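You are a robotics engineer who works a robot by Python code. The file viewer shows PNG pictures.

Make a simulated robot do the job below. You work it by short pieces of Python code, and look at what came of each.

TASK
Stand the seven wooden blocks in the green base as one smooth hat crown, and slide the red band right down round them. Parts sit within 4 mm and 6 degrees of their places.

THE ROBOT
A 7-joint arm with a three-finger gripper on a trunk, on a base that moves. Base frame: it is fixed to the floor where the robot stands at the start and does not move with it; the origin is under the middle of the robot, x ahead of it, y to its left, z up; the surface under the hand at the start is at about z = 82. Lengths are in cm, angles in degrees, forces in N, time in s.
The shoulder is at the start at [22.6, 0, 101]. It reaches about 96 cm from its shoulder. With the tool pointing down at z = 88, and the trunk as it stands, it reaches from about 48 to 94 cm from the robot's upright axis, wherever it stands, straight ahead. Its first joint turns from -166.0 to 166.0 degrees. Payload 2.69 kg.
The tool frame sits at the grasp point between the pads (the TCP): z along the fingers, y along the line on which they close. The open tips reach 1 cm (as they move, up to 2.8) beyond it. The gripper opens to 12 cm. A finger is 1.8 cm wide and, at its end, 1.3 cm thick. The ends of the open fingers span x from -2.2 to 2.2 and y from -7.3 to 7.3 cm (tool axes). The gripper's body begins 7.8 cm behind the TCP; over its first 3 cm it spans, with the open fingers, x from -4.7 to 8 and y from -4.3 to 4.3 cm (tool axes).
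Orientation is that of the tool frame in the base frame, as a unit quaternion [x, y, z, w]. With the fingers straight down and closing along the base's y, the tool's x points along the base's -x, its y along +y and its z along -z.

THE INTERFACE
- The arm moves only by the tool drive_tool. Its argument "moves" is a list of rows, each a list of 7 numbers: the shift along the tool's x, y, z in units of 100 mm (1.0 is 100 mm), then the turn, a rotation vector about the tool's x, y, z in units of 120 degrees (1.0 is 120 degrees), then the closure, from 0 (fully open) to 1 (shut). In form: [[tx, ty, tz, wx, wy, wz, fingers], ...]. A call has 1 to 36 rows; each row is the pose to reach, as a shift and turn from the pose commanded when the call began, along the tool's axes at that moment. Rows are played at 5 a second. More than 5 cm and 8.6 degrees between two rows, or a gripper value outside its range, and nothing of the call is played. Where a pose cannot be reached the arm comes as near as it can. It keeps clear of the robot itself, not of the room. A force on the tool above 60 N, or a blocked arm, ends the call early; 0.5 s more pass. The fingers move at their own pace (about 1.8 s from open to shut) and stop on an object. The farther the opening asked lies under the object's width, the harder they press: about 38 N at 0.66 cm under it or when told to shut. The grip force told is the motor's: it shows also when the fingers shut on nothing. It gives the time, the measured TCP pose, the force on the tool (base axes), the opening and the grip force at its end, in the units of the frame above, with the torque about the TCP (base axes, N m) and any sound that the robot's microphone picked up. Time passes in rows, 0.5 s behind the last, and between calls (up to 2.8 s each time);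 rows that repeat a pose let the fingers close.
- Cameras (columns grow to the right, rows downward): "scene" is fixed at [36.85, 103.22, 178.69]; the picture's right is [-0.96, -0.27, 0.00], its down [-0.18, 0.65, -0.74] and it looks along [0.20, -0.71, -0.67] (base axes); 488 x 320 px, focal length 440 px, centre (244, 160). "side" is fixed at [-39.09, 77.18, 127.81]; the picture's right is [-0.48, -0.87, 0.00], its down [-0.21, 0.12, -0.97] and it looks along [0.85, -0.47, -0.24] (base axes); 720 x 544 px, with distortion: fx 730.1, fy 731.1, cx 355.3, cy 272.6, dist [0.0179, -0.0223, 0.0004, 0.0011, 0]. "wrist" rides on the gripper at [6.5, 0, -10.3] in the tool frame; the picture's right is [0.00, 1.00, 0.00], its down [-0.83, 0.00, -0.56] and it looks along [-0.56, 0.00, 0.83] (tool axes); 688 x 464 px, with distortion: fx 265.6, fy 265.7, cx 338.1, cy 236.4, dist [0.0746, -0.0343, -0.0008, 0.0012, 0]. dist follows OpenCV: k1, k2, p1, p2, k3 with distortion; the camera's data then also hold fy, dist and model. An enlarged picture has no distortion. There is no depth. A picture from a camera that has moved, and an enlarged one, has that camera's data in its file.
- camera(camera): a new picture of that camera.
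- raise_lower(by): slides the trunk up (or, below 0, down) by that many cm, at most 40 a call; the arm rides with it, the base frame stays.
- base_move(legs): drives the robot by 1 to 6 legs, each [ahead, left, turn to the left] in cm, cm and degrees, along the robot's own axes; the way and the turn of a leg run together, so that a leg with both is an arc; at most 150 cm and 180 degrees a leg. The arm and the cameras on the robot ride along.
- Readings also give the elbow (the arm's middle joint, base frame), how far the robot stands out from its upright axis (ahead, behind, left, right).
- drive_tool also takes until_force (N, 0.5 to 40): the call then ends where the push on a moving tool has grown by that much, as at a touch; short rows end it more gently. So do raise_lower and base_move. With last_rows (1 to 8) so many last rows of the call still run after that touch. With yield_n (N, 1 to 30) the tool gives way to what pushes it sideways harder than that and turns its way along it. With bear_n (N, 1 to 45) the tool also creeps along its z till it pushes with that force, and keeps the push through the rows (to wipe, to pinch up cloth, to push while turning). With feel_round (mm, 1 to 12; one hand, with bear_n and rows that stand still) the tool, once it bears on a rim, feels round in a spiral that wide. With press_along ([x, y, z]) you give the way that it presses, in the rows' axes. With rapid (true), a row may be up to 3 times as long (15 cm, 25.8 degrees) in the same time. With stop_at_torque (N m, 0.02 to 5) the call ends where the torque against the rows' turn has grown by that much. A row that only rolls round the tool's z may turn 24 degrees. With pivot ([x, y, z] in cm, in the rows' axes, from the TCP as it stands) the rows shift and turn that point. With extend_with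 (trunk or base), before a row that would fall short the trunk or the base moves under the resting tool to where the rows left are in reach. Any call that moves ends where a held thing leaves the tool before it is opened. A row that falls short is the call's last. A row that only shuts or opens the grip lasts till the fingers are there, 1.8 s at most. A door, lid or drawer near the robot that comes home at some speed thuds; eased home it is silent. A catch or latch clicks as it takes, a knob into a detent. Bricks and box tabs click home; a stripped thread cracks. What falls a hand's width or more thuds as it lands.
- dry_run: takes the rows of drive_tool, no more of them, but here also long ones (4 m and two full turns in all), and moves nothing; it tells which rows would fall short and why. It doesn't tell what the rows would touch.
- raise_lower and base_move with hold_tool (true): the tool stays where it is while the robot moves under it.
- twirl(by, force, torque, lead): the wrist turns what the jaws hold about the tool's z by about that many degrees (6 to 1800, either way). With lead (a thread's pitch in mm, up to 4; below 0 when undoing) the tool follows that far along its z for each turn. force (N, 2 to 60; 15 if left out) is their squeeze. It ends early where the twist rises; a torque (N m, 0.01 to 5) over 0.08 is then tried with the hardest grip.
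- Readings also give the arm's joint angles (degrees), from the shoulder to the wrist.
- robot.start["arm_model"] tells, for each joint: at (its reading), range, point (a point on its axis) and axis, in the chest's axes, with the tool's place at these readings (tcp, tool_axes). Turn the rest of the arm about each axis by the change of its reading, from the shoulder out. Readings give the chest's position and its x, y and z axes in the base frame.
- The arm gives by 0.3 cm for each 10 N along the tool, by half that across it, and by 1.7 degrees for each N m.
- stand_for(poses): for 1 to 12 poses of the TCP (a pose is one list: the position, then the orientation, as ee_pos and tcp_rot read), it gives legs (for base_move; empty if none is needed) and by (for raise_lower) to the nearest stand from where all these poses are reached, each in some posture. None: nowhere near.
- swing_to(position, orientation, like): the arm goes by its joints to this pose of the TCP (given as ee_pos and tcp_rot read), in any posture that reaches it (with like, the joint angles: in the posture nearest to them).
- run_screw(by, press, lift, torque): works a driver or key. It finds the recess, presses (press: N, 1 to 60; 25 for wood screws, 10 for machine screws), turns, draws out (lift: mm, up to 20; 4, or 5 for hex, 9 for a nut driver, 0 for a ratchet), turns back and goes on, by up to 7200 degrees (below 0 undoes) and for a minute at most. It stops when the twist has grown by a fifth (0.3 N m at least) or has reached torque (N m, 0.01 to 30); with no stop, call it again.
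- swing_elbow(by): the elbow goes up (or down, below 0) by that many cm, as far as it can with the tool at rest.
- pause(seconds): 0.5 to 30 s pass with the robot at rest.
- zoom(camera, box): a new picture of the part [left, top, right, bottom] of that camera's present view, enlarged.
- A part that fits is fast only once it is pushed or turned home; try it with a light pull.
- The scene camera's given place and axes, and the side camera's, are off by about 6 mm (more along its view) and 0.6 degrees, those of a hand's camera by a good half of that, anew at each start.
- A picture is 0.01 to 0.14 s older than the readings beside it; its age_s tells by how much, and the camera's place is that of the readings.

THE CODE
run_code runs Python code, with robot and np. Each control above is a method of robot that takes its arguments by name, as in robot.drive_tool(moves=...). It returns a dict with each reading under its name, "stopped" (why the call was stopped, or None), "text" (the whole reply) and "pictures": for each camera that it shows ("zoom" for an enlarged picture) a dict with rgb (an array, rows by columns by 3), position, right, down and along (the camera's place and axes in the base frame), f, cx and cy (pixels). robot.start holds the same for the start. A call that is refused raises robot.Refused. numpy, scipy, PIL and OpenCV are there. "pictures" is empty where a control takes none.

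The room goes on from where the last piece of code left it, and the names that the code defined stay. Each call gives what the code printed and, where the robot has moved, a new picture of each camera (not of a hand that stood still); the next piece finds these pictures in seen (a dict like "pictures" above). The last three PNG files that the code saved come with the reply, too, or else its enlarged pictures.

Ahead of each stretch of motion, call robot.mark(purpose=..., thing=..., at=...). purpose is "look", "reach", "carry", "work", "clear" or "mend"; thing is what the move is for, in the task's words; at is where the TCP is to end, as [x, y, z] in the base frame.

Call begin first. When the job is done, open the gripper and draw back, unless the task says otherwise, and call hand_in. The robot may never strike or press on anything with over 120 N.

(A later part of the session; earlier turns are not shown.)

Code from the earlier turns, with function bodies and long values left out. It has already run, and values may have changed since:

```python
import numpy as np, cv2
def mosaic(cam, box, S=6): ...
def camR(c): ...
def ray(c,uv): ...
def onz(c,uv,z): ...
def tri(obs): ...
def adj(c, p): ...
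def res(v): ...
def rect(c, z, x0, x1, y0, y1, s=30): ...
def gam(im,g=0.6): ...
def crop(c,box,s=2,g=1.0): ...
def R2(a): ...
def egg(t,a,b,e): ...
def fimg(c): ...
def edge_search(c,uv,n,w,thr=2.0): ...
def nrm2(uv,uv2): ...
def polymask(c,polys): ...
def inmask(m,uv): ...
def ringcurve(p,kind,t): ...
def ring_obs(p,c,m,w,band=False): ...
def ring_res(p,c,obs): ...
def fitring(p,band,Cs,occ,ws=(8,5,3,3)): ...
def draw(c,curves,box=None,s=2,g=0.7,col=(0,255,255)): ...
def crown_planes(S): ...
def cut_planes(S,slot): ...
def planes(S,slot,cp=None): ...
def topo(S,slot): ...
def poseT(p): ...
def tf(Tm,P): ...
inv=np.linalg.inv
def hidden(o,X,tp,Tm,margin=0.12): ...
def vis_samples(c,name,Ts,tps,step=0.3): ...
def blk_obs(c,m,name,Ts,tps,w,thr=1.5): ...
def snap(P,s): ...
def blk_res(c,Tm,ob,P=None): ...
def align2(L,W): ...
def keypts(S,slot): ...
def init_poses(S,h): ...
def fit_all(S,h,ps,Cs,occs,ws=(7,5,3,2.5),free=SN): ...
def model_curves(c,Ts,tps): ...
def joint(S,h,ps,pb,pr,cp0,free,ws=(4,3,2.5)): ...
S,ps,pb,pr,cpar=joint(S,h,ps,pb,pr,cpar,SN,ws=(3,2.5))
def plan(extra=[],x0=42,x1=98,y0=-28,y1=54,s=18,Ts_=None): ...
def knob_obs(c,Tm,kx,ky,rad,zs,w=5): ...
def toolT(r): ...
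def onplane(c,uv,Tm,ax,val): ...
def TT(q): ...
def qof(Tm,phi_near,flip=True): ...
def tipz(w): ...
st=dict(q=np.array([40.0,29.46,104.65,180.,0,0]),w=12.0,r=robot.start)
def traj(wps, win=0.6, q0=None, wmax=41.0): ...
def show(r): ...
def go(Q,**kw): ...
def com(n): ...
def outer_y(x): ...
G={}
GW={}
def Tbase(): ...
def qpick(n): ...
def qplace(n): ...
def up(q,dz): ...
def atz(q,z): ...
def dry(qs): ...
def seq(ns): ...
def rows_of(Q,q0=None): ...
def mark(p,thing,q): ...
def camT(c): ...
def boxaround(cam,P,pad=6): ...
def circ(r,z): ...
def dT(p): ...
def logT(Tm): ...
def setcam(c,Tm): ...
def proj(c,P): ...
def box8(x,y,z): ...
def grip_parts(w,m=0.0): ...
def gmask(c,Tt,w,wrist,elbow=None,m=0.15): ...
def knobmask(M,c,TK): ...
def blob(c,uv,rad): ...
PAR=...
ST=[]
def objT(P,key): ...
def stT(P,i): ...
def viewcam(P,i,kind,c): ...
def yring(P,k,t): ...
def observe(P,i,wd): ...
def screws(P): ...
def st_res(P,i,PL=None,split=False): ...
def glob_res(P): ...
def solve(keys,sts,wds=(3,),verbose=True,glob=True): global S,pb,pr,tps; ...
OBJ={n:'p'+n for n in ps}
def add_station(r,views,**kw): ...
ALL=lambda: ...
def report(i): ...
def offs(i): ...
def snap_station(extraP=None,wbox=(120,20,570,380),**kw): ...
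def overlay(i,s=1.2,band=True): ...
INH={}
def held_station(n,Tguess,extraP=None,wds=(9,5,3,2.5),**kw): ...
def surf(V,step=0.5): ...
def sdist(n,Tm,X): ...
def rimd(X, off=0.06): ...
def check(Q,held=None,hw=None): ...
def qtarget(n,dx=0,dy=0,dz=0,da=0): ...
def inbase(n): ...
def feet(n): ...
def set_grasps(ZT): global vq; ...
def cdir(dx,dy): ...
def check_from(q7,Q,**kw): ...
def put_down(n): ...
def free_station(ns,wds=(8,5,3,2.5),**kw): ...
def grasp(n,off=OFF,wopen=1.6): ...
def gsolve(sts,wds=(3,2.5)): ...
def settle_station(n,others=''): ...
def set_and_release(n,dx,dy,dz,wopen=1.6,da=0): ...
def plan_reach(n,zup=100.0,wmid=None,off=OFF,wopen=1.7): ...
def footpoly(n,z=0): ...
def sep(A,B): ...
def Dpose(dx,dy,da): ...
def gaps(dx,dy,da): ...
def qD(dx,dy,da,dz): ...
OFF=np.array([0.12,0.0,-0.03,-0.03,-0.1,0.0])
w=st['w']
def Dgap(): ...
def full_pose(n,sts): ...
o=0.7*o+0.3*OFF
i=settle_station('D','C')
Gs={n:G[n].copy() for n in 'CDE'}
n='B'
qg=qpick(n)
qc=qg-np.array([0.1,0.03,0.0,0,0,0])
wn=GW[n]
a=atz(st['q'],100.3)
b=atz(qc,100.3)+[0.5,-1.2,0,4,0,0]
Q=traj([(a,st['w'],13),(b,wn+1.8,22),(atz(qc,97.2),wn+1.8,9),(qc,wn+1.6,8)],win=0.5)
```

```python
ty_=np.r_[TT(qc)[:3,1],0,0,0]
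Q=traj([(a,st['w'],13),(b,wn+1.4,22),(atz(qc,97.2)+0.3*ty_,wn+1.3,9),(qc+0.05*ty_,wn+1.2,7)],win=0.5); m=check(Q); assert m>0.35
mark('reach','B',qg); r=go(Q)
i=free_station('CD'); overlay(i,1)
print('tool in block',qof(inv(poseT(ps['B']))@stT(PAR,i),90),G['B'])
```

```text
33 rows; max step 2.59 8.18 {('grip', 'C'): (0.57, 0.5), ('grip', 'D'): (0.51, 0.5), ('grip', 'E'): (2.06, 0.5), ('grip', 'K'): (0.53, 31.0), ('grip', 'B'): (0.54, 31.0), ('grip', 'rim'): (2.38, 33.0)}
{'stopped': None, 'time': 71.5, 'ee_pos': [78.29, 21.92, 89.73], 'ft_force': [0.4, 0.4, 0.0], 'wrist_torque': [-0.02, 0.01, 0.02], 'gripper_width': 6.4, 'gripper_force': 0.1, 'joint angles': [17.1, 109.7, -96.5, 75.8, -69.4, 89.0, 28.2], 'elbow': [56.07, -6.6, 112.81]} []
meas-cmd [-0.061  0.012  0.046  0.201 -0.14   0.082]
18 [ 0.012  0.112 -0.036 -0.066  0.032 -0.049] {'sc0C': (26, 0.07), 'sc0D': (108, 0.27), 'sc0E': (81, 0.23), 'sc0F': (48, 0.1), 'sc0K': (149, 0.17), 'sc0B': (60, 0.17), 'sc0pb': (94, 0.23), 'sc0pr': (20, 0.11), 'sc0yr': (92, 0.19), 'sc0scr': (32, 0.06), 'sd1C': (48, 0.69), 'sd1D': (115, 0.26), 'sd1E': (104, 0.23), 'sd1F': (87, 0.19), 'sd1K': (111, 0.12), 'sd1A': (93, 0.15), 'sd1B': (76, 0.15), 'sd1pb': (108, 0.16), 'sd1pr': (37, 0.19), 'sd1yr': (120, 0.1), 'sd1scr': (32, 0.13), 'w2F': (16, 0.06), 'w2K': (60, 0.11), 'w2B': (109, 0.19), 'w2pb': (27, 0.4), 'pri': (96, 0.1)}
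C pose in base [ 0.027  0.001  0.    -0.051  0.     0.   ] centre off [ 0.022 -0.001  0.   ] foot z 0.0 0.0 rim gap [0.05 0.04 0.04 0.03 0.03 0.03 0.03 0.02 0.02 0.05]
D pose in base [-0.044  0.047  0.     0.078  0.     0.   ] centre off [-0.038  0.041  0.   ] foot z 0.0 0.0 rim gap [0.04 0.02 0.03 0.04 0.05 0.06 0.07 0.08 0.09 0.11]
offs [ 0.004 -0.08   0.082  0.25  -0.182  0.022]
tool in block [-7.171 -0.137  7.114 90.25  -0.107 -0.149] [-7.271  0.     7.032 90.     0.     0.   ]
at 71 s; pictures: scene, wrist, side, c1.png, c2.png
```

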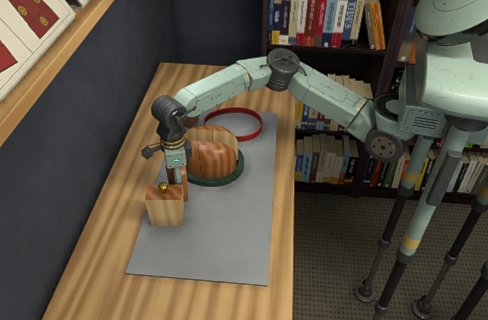

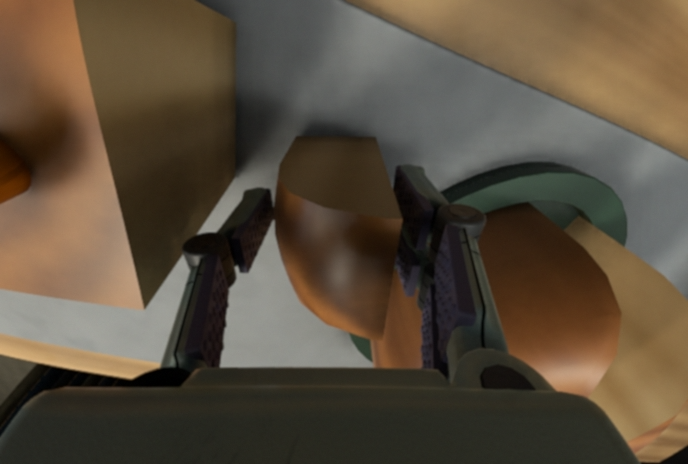

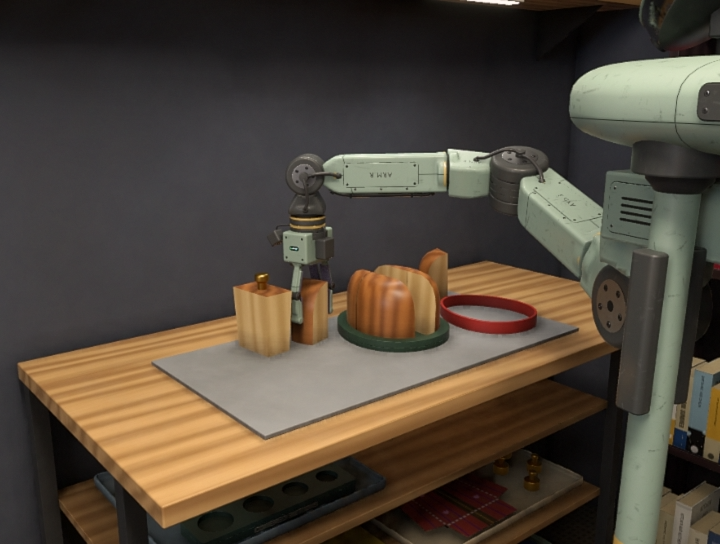

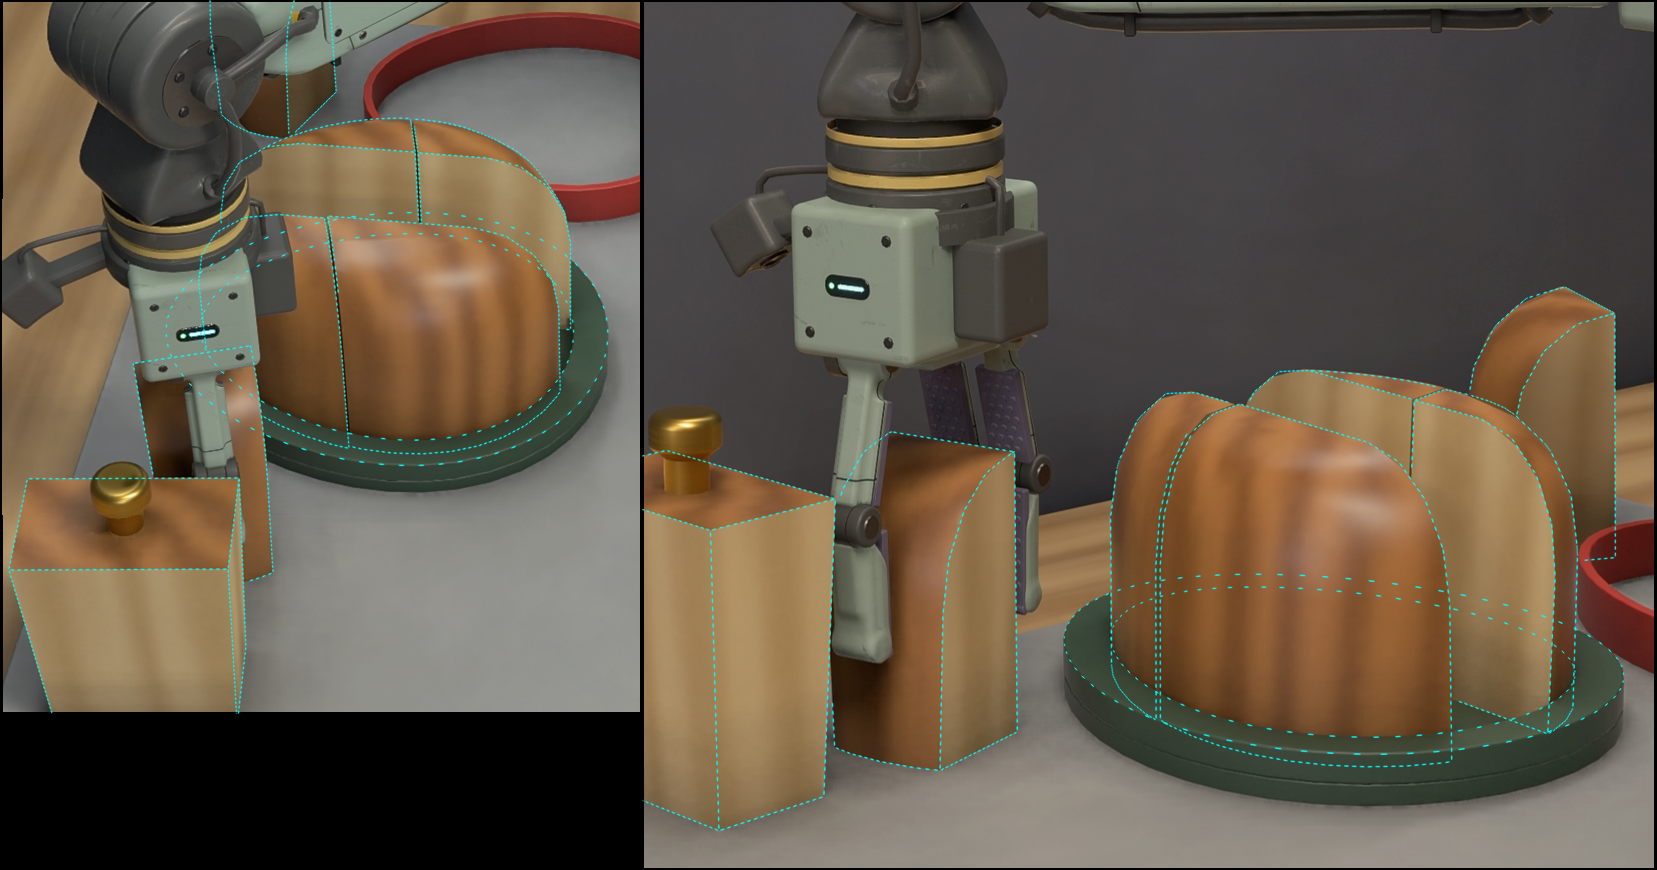

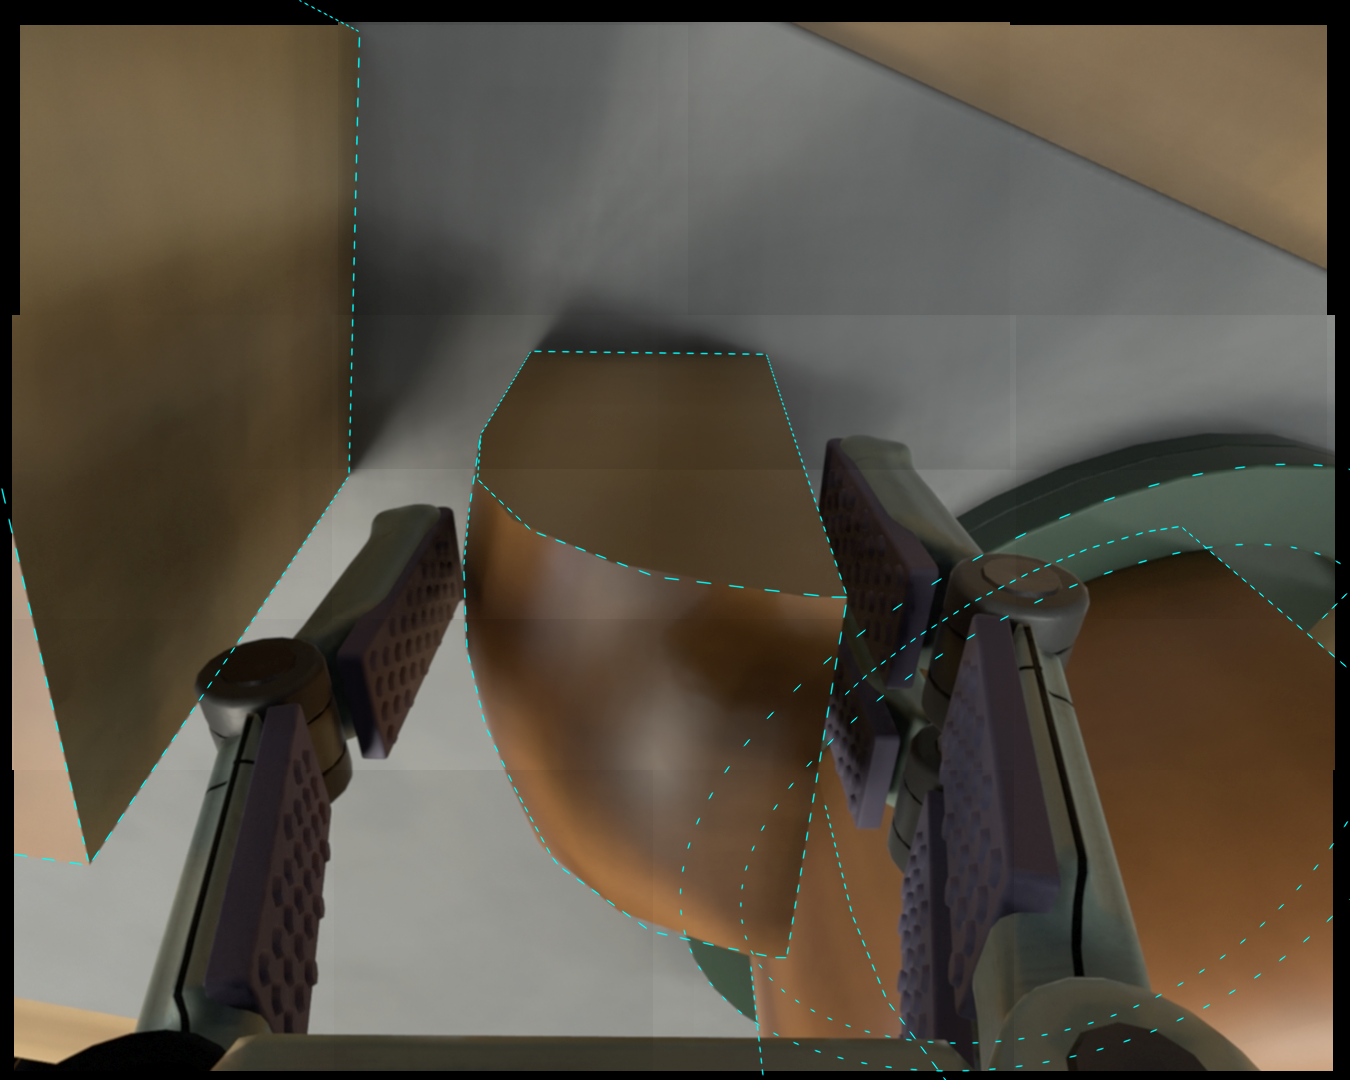

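```python
qc=st['q']+np.r_[R2(ps['B'][3])@[-0.07,0.12],0,0,0,0]
r=go(np.array([np.r_[qc,x] for x in (wn+0.8,wn+0.3,wn-0.4,wn-1.1,wn-1.1)]))
i=held_station('B',poseT(ps['B'])); assert abs(r['gripper_width']-wn)<0.3
w=st['w']; q0=st['q'].copy(); OFF=np.array([0.12,-0.02,0.0,-0.03,-0.08,0.0])
a=atz(q0,103.8)+[0,-0.3,0,0,0,0]; a0=atz(q0,100.5); a[3]+=6
c=atz(qtarget('B',0.4,-0.03,0)-OFF,103.8); d=qtarget('B',0.4,-0.03,11.8)-OFF; qt=qtarget('B',0.4,-0.03,6)-OFF
Q=traj([(up(q0,2),w,9),(a0,w,18),(a,w,18),(c+[0,0.8,0,-3,0,0],w,20),(d,w,4),(qt,w,6)],win=0.5); m=check(Q,'B')
for k in range(3,len(Q),3): check_from(Q[k-1],Q[k:k+3],held='B')
print(robot.dry_run(moves=rows_of(Q))['text'])
```

```text
{'stopped': None, 'time': 72.9, 'ee_pos': [78.41, 21.99, 89.74], 'ft_force': [0.5, 0.1, 0.8], 'wrist_torque': [-0.03, 0.0, -0.01], 'gripper_width': 5.18, 'gripper_force': 35.8, 'joint angles': [16.6, 109.6, -96.6, 75.2, -69.3, 89.1, 28.4], 'elbow': [56.36, -6.14, 112.56]} [('mean force', [-0.28, 0.28, 0.3])]
meas-cmd [-0.012 -0.037  0.056 -0.161 -0.279  0.165]
19 [ 0.104  0.031 -0.029  0.045  0.106  0.035] {'sc0E': (24, 0.26), 'sc0F': (49, 0.11), 'sc0K': (163, 0.17), 'sc0B': (43, 0.13), 'sc0pb': (20, 0.15), 'sc0yr': (92, 0.18), 'sc0scr': (32, 0.05), 'sd1F': (38, 0.42), 'sd1K': (109, 0.13), 'sd1B': (21, 0.14), 'sd1pb': (37, 0.21), 'sd1yr': (119, 0.1), 'sd1scr': (32, 0.07), 'w2F': (13, 0.11), 'w2K': (72, 0.12), 'w2B': (58, 0.5), 'w2pb': (30, 0.45), 'pri': (96, 0.12)}
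block [ 81.976  15.567  82.663 -61.064  -0.599  -0.374] tool in block [-7.227  0.095  7.195 89.853 -0.211  0.586] planned [-7.271  0.     7.032 90.     0.     0.   ]
22 rows; max step 3.36 7.92 {('grip', 'K'): (0.98, 2.0), ('grip', 'rim'): (2.43, 0.5), ('held', 'rim'): (2.42, 0.5), ('held', 'E'): (0.15, 22.0), ('held', 'F'): (2.14, 12.0), ('held', 'C'): (1.93, 13.5), ('held', 'D'): (0.27, 22.0), ('grip', 'C'): (1.31, 22.0), ('grip', 'D'): (0.68, 21.5), ('grip', 'E'): (0.41, 22.0)}
3 rows; max step 3.36 4.91 {('grip', 'K'): (1.85, 0.5)}
3 rows; max step 2.4 7.92 {('held', 'E'): (2.35, 3.0), ('held', 'F'): (2.3, 3.0)}
3 rows; max step 2.4 7.92 {('held', 'E'): (2.12, 2.0), ('held', 'F'): (2.14, 3.0)}
3 rows; max step 2.23 7.38 {('held', 'E'): (1.21, 3.0), ('held', 'C'): (1.93, 1.5), ('held', 'D'): (1.21, 3.0)}
3 rows; max step 1.16 0.85 {('held', 'C'): (2.18, 0.5), ('held', 'D'): (0.39, 3.0), ('held', 'E'): (0.26, 3.0), ('grip', 'C'): (2.45, 3.0), ('grip', 'D'): (2.45, 3.0), ('grip', 'E'): (2.44, 3.0)}
3 rows; max step 1.16 0.0 {('grip', 'C'): (1.32, 3.0), ('grip', 'D'): (0.69, 3.0), ('grip', 'E'): (0.42, 3.0), ('held', 'C'): (2.17, 3.0), ('held', 'D'): (0.28, 3.0), ('held', 'E'): (0.16, 3.0)}
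1 rows; max step 0.24 0.0 {('grip', 'C'): (1.31, 1.0), ('grip', 'D'): (0.68, 0.5), ('grip', 'E'): (0.41, 1.0), ('held', 'C'): (2.17, 1.0), ('held', 'D'): (0.27, 1.0), ('held', 'E'): (0.15, 1.0)}
every row is in reach
at 73 s; pictures: scene, wrist, side, 541_zoom.png, 542_zoom.png, 543_zoom.png
```

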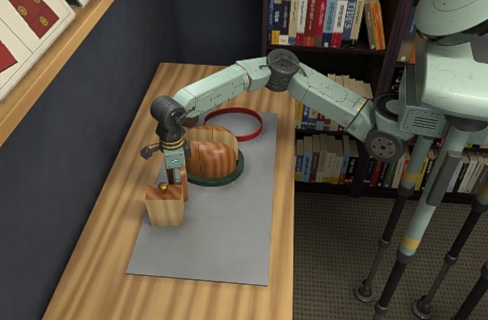

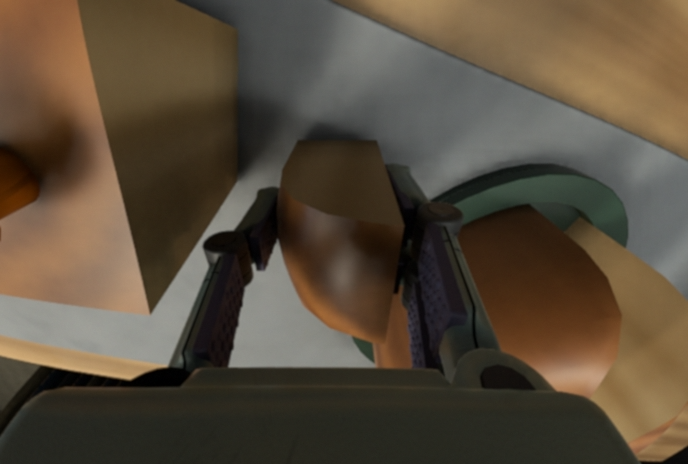

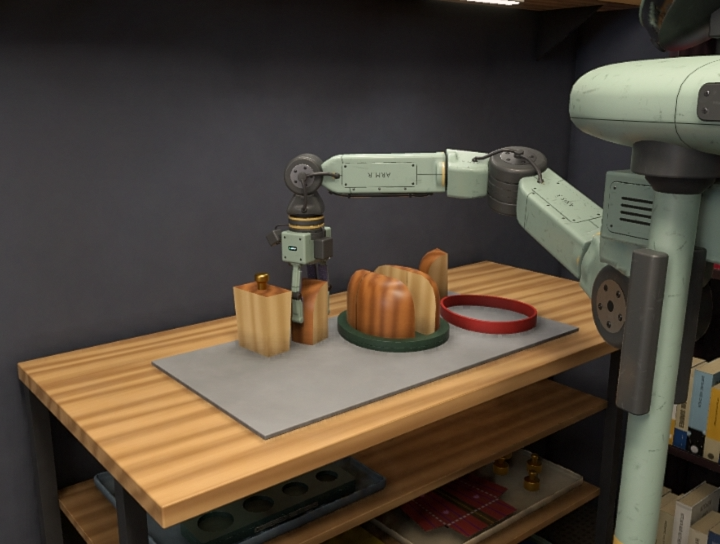

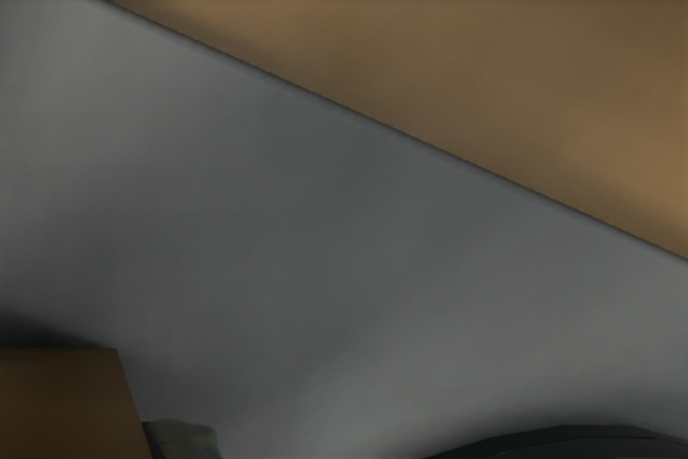

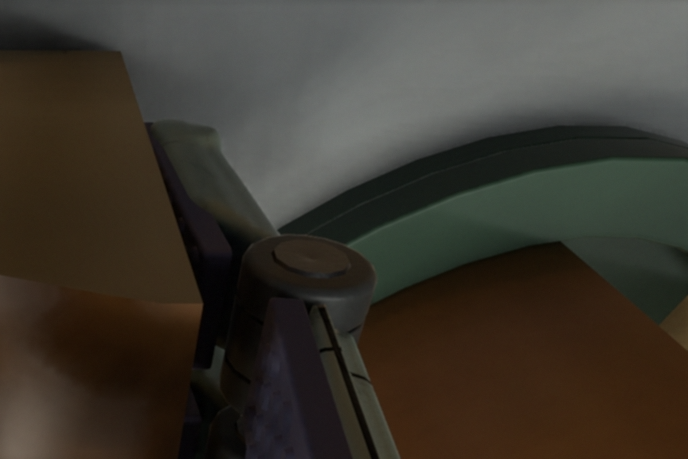

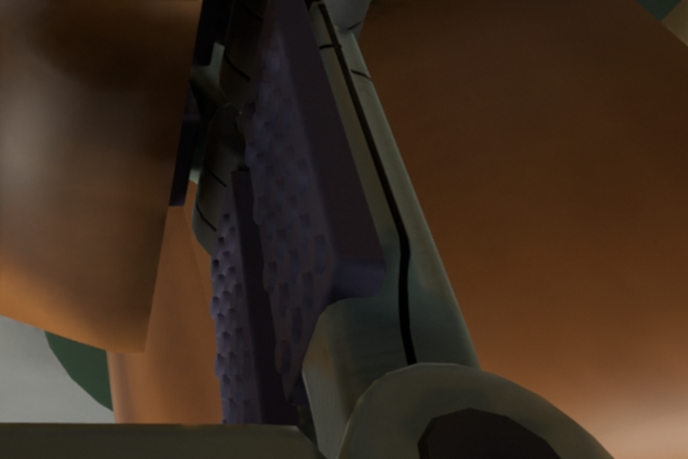

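```python
PAR[OBJ['B']]=qof(poseT(ps['B']),0,flip=False); solve([OBJ['B']],[i],(3,2.5),glob=False,verbose=False); print(PAR[OBJ['B']])
INH['B']=inv(objT(PAR,OBJ['B']))@stT(PAR,i); print(qof(INH['B'],90))
c=atz(qtarget('B',0.4,-0.03,0)-OFF,103.8); d=qtarget('B',0.4,-0.03,11.5)-OFF
Q=traj([(up(q0,2),w,9),(a0,w,18),(a,w,18),(c+[0,0.8,0,-3,0,0],w,20),(d,w,4)],win=0.5); m=check(Q,'B')
mark('carry','B',qtarget('B')); r=go(Q)
i=settle_station('B'); overlay(i,1)
```

```text
[ 81.968  15.574  82.675 -61.069  -0.478  -0.278]
[-7.236  0.095  7.164 89.858 -0.185  0.434]
17 rows; max step 3.38 8.1 {('grip', 'K'): (0.97, 2.0), ('grip', 'rim'): (2.44, 0.5), ('held', 'rim'): (2.43, 3.0), ('held', 'E'): (0.49, 17.0), ('held', 'F'): (2.16, 10.0), ('held', 'C'): (1.85, 13.5), ('held', 'D'): (0.48, 17.0)}
{'stopped': None, 'time': 76.7, 'ee_pos': [68.16, 5.54, 102.03], 'ft_force': [0.1, -0.4, -1.0], 'wrist_torque': [0.0, -0.01, 0.01], 'gripper_width': 5.18, 'gripper_force': 35.9, 'joint angles': [47.1, 110.8, -70.3, 98.7, -65.2, 105.3, -40.9], 'elbow': [47.52, -22.19, 114.98]} []
meas-cmd [ 0.131  0.071 -0.092  0.122  0.059 -0.   ]
20 [-0.074  0.04  -0.085  0.061  0.048  0.065] {'sc0C': (98, 0.31), 'sc0D': (57, 0.26), 'sc0E': (82, 0.18), 'sc0F': (95, 0.12), 'sc0K': (24, 0.06), 'sc0A': (171, 0.14), 'sc0B': (99, 0.14), 'sc0pb': (141, 0.22), 'sc0pr': (89, 0.13), 'sc0yr': (93, 0.24), 'sd1C': (23, 0.7), 'sd1D': (78, 0.25), 'sd1E': (102, 0.23), 'sd1F': (84, 0.24), 'sd1A': (56, 0.09), 'sd1B': (80, 0.12), 'sd1pb': (108, 0.19), 'sd1pr': (75, 0.18), 'sd1yr': (120, 0.13), 'sd1scr': (32, 0.1), 'w2C': (88, 0.2), 'w2E': (146, 0.17), 'w2F': (89, 0.48), 'w2B': (82, 0.28), 'w2pb': (50, 0.19), 'w2pr': (35, 0.2), 'pri': (96, 0.14)}
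in hand [-7.258  0.073  7.124 89.559 -0.139  0.06 ] offs [ 0.183  0.005 -0.007  0.057  0.096  0.068]
B pose in base [ 0.437  0.073 11.481  0.386  0.14   0.412] centre off [ 0.474  0.013 11.532] foot z 11.51 11.55 rim gap [0.49 0.49 0.47 0.51 0.47]
at 77 s; pictures: scene, wrist, side, c1.png, c2.png
```

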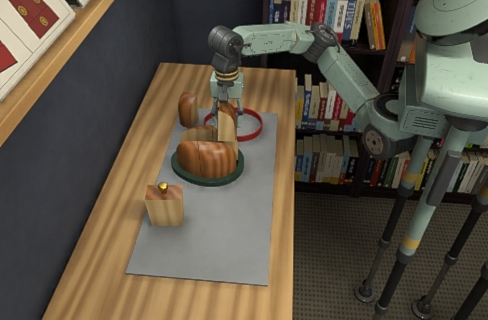

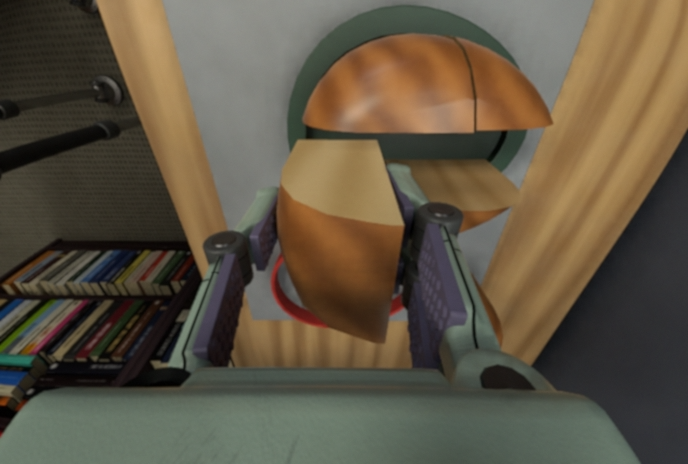

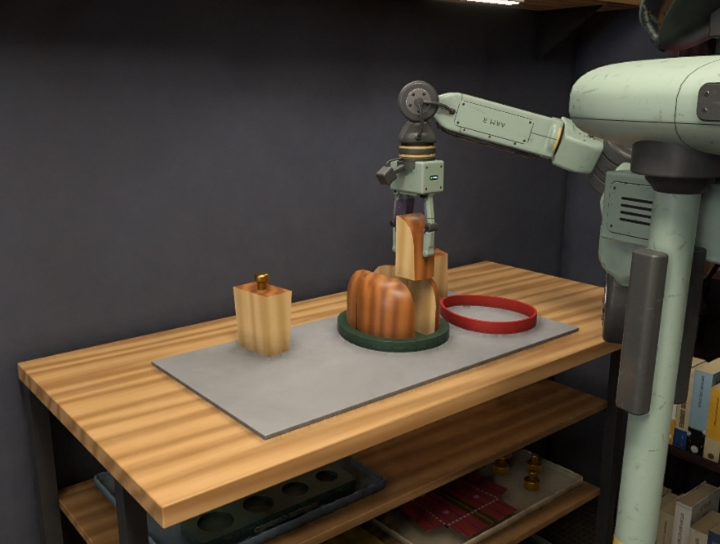

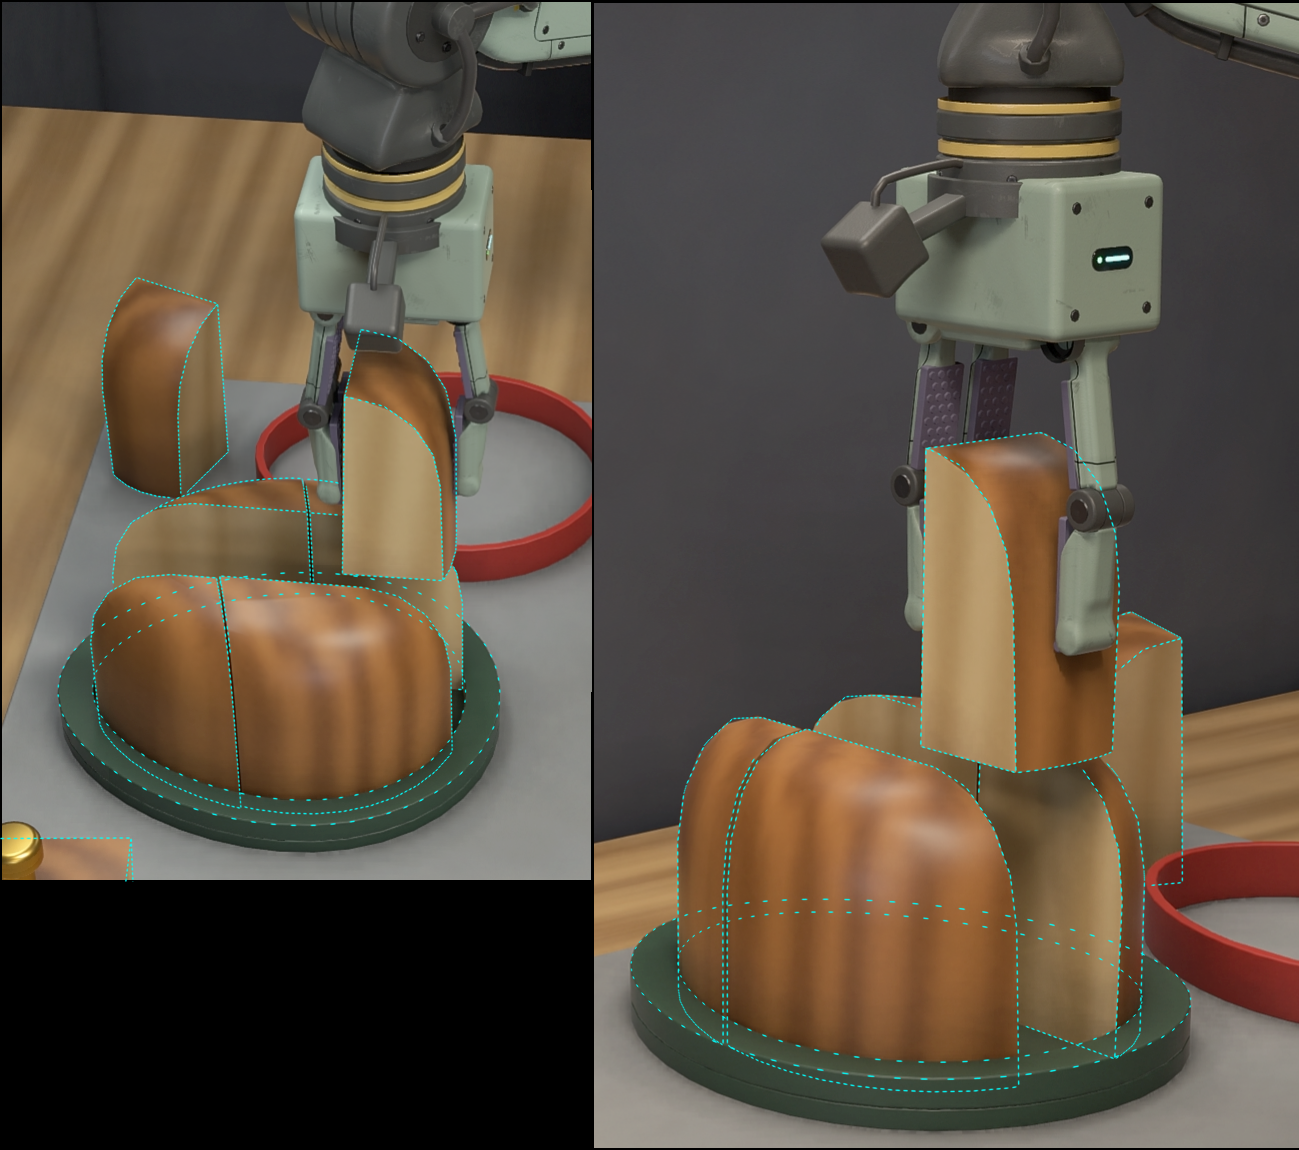

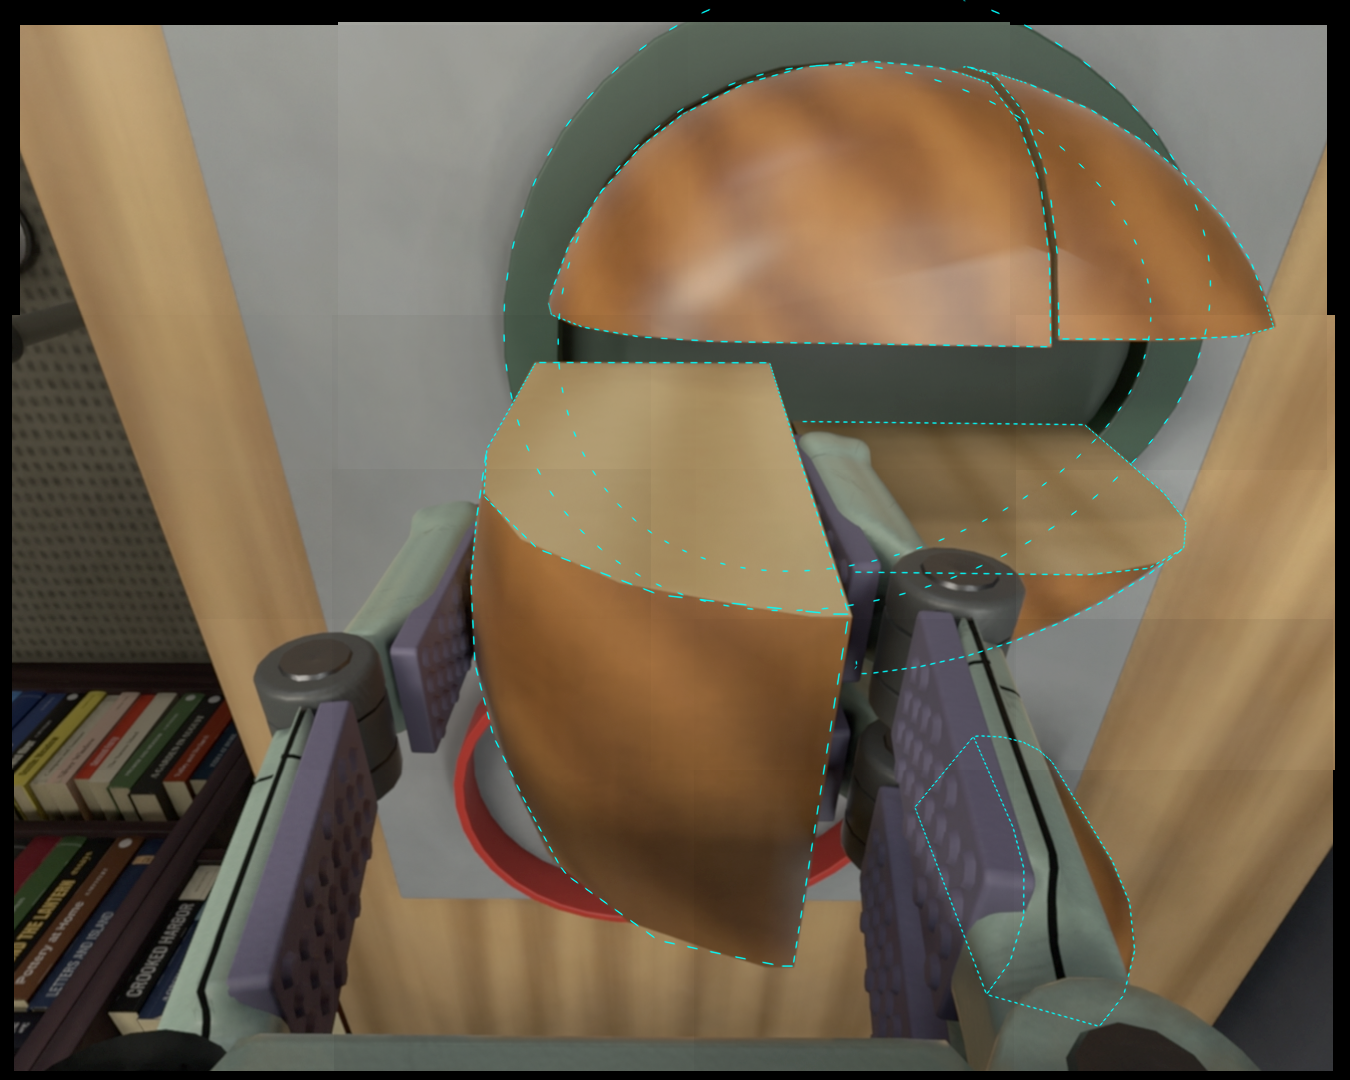

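```python
o=0.5*offs(i)+0.5*OFF
Q=traj([(qtarget('B',0.3,-0.01,1.7)-o,w,6)],win=0.5); check(Q,'B')
r=go(Q)
def tool_station(n,others=''):
    # pose of a held block from the hand's pose, as it does not slip
    keep=INH[n].copy(); i=settle_station(n,others); INH[n]=keep
    PAR[OBJ[n]]=qof(stT(PAR,i)@inv(keep),0,flip=False); feet(n); return i
i=tool_station('B','ED'); overlay(i,1)
```

```text
11 rows; max step 1.17 0.04 {('held', 'C'): (2.19, 6.0), ('held', 'D'): (0.13, 11.0), ('held', 'E'): (0.0, 11.0), ('grip', 'C'): (0.67, 8.5), ('grip', 'D'): (0.49, 11.0), ('grip', 'E'): (0.27, 11.0), ('held', 'rim'): (0.56, 11.0)}
{'stopped': None, 'time': 79.3, 'ee_pos': [67.94, 5.55, 92.25], 'ft_force': [-0.6, 0.3, -1.3], 'wrist_torque': [0.0, -0.04, 0.0], 'gripper_width': 5.18, 'gripper_force': 36.0, 'joint angles': [49.2, 103.9, -77.7, 107.9, -72.9, 97.1, -37.7], 'elbow': [47.97, -23.9, 110.44]} []
meas-cmd [ 0.062  0.116 -0.036 -0.269  0.317  0.01 ]
21 [-0.095  0.067 -0.042 -0.005 -0.16  -0.099] {'sc0C': (87, 0.4), 'sc0D': (5, 0.08), 'sc0E': (44, 0.13), 'sc0F': (95, 0.12), 'sc0K': (24, 0.05), 'sc0A': (172, 0.11), 'sc0B': (32, 0.25), 'sc0pb': (135, 0.23), 'sc0pr': (83, 0.1), 'sc0yr': (93, 0.23), 'sd1C': (15, 0.72), 'sd1D': (43, 0.22), 'sd1E': (51, 0.27), 'sd1F': (82, 0.22), 'sd1A': (40, 0.06), 'sd1B': (28, 0.07), 'sd1pb': (108, 0.18), 'sd1pr': (74, 0.16), 'sd1yr': (123, 0.08), 'sd1scr': (32, 0.05), 'w2C': (12, 0.18), 'w2E': (64, 0.18), 'w2B': (29, 0.77), 'w2pb': (15, 0.25), 'w2pr': (16, 0.14), 'pri': (96, 0.22)}
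in hand [-7.231  0.062  7.118 89.598 -0.084 -0.004] offs [ 0.143  0.032  0.007 -0.17   0.159 -0.019]
B pose in base [ 0.272  0.024  1.717 -0.223  0.085 -0.014] centre off [0.271 0.044 1.716] foot z 1.71 1.72 rim gap [0.32 0.32 0.31 0.34 0.32]
E pose in base [-0.057 -0.153  0.    -0.386  0.     0.   ] centre off [-0.024 -0.133  0.   ] foot z 0.0 0.0 rim gap [0.06 0.04 0.07 0.09 0.12 0.14 0.16 0.17 0.18 0.2  0.22]
D pose in base [-0.009 -0.018  0.    -0.221  0.     0.   ] centre off [-0.028 -0.002  0.   ] foot z 0.0 0.0 rim gap [0.06 0.03 0.03 0.03 0.03 0.03 0.03 0.03 0.03 0.04]
B pose in base [ 0.308  0.024  1.72  -0.184  0.14  -0.078] centre off [0.301 0.034 1.71 ] foot z 1.7 1.72 rim gap [0.35 0.35 0.34 0.38 0.36]
at 79 s; pictures: scene, wrist, side, c1.png, c2.png
```

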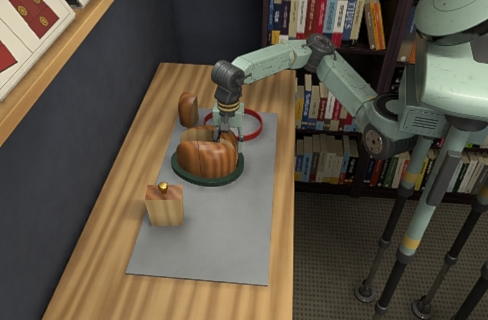

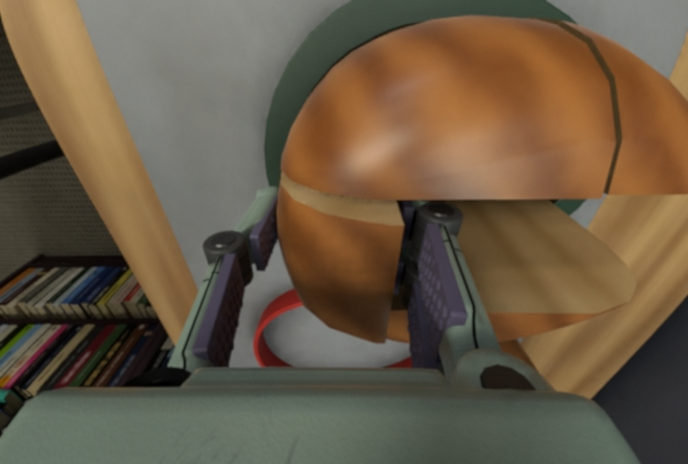

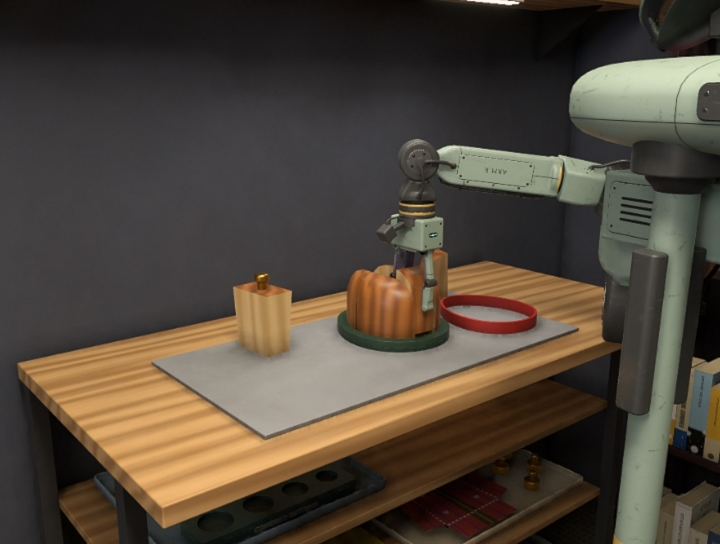

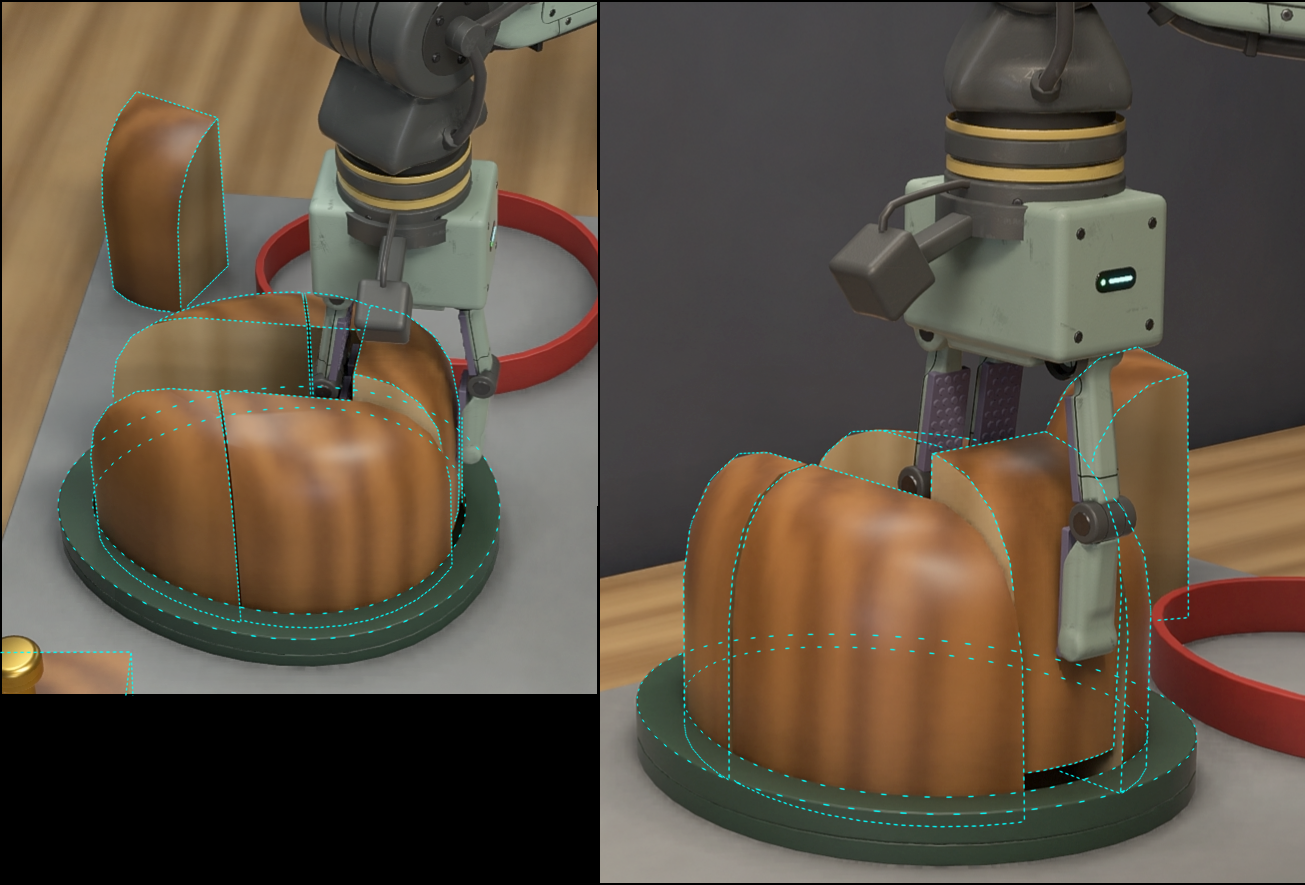

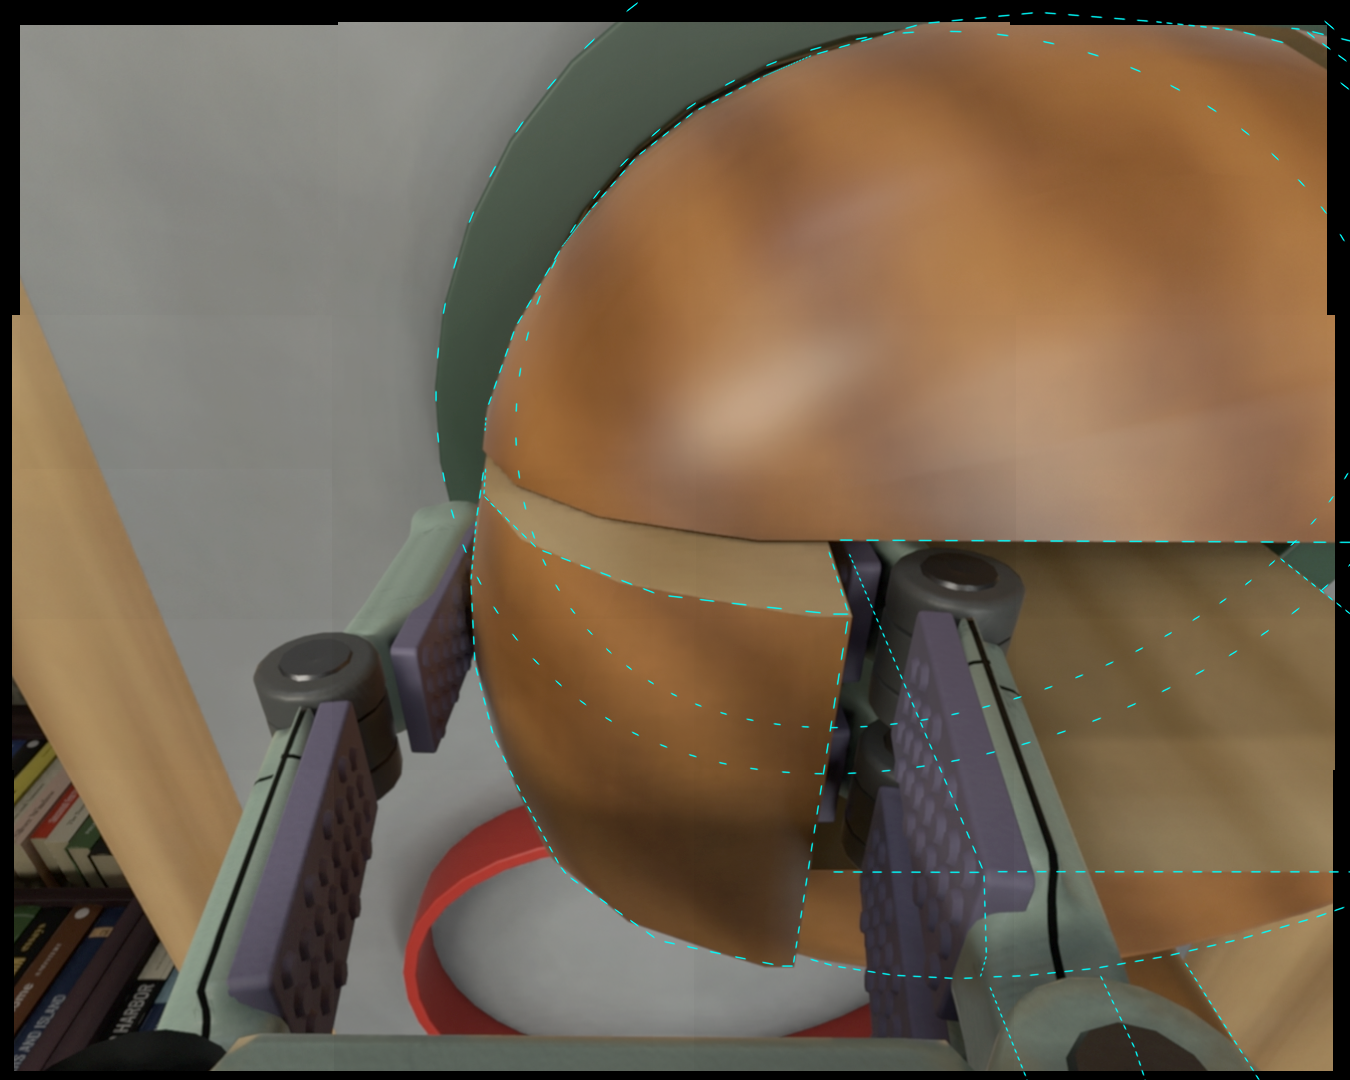

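```python
o=offs(i); o[3:]*=0.5
Q=traj([(qtarget('B',0.27,0.02,0.8)-o,w,2),(qtarget('B',0.05,0.01,0.4)-o,w,1.2),(qtarget('B',0.05,0.01,0.08)-o,w,1.2)],win=0.3)
r=go(Q,until_force=10)
i=tool_station('B','ED'); overlay(i,1)
```

```text
{'stopped': None, 'time': 81.0, 'ee_pos': [67.82, 5.39, 90.62], 'ft_force': [1.0, -0.7, -1.7], 'wrist_torque': [-0.01, -0.03, 0.02], 'gripper_width': 5.18, 'gripper_force': 36.1, 'joint angles': [49.6, 102.8, -79.1, 109.3, -74.3, 95.8, -37.2], 'elbow': [47.96, -24.08, 109.43]} []
meas-cmd [ 0.183  0.017 -0.035 -0.368  0.389 -0.033]
22 [ 0.001  0.024 -0.017  0.002 -0.192 -0.129] {'sc0C': (72, 0.47), 'sc0E': (49, 0.17), 'sc0F': (95, 0.12), 'sc0K': (24, 0.05), 'sc0A': (172, 0.11), 'sc0B': (13, 0.45), 'sc0pb': (133, 0.22), 'sc0pr': (77, 0.1), 'sc0yr': (92, 0.24), 'sd1C': (18, 0.65), 'sd1D': (19, 0.43), 'sd1E': (49, 0.29), 'sd1F': (78, 0.24), 'sd1A': (38, 0.08), 'sd1B': (17, 0.52), 'sd1pb': (101, 0.15), 'sd1pr': (73, 0.2), 'sd1yr': (122, 0.08), 'sd1scr': (32, 0.06), 'w2E': (65, 0.13), 'w2B': (7, 0.78), 'w2pb': (13, 0.28), 'w2pr': (9, 0.07), 'pri': (96, 0.09)}
in hand [-6.839  0.599  8.045 84.009  5.624  2.184] offs [ 0.207  0.022 -0.018 -0.239  0.198 -0.061]
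B pose in base [ 0.091 -0.636 -0.5    5.396 -5.424 -2.713] centre off [-0.112 -0.832 -0.799] foot z -1.1 -0.44 rim gap [ 0.04 -0.09  0.18 -0.16  0.3 ]
E pose in base [-0.054 -0.146  0.    -0.38   0.     0.   ] centre off [-0.021 -0.126 -0.   ] foot z 0.0 0.0 rim gap [0.06 0.04 0.07 0.09 0.11 0.13 0.15 0.17 0.18 0.19 0.21]
D pose in base [-0.165  0.254  0.     2.923  0.     0.   ] centre off [ 0.092  0.041 -0.   ] foot z 0.0 0.0 rim gap [-0.02 -0.04 -0.    0.03  0.07  0.11  0.14  0.18  0.23  0.28]
B pose in base [ 0.12  -0.017  0.064 -0.154  0.109 -0.07 ] centre off [ 0.114 -0.007  0.056] foot z 0.05 0.06 rim gap [0.17 0.16 0.17 0.19 0.19]
at 81 s; pictures: scene, wrist, side, c1.png, c2.png
```

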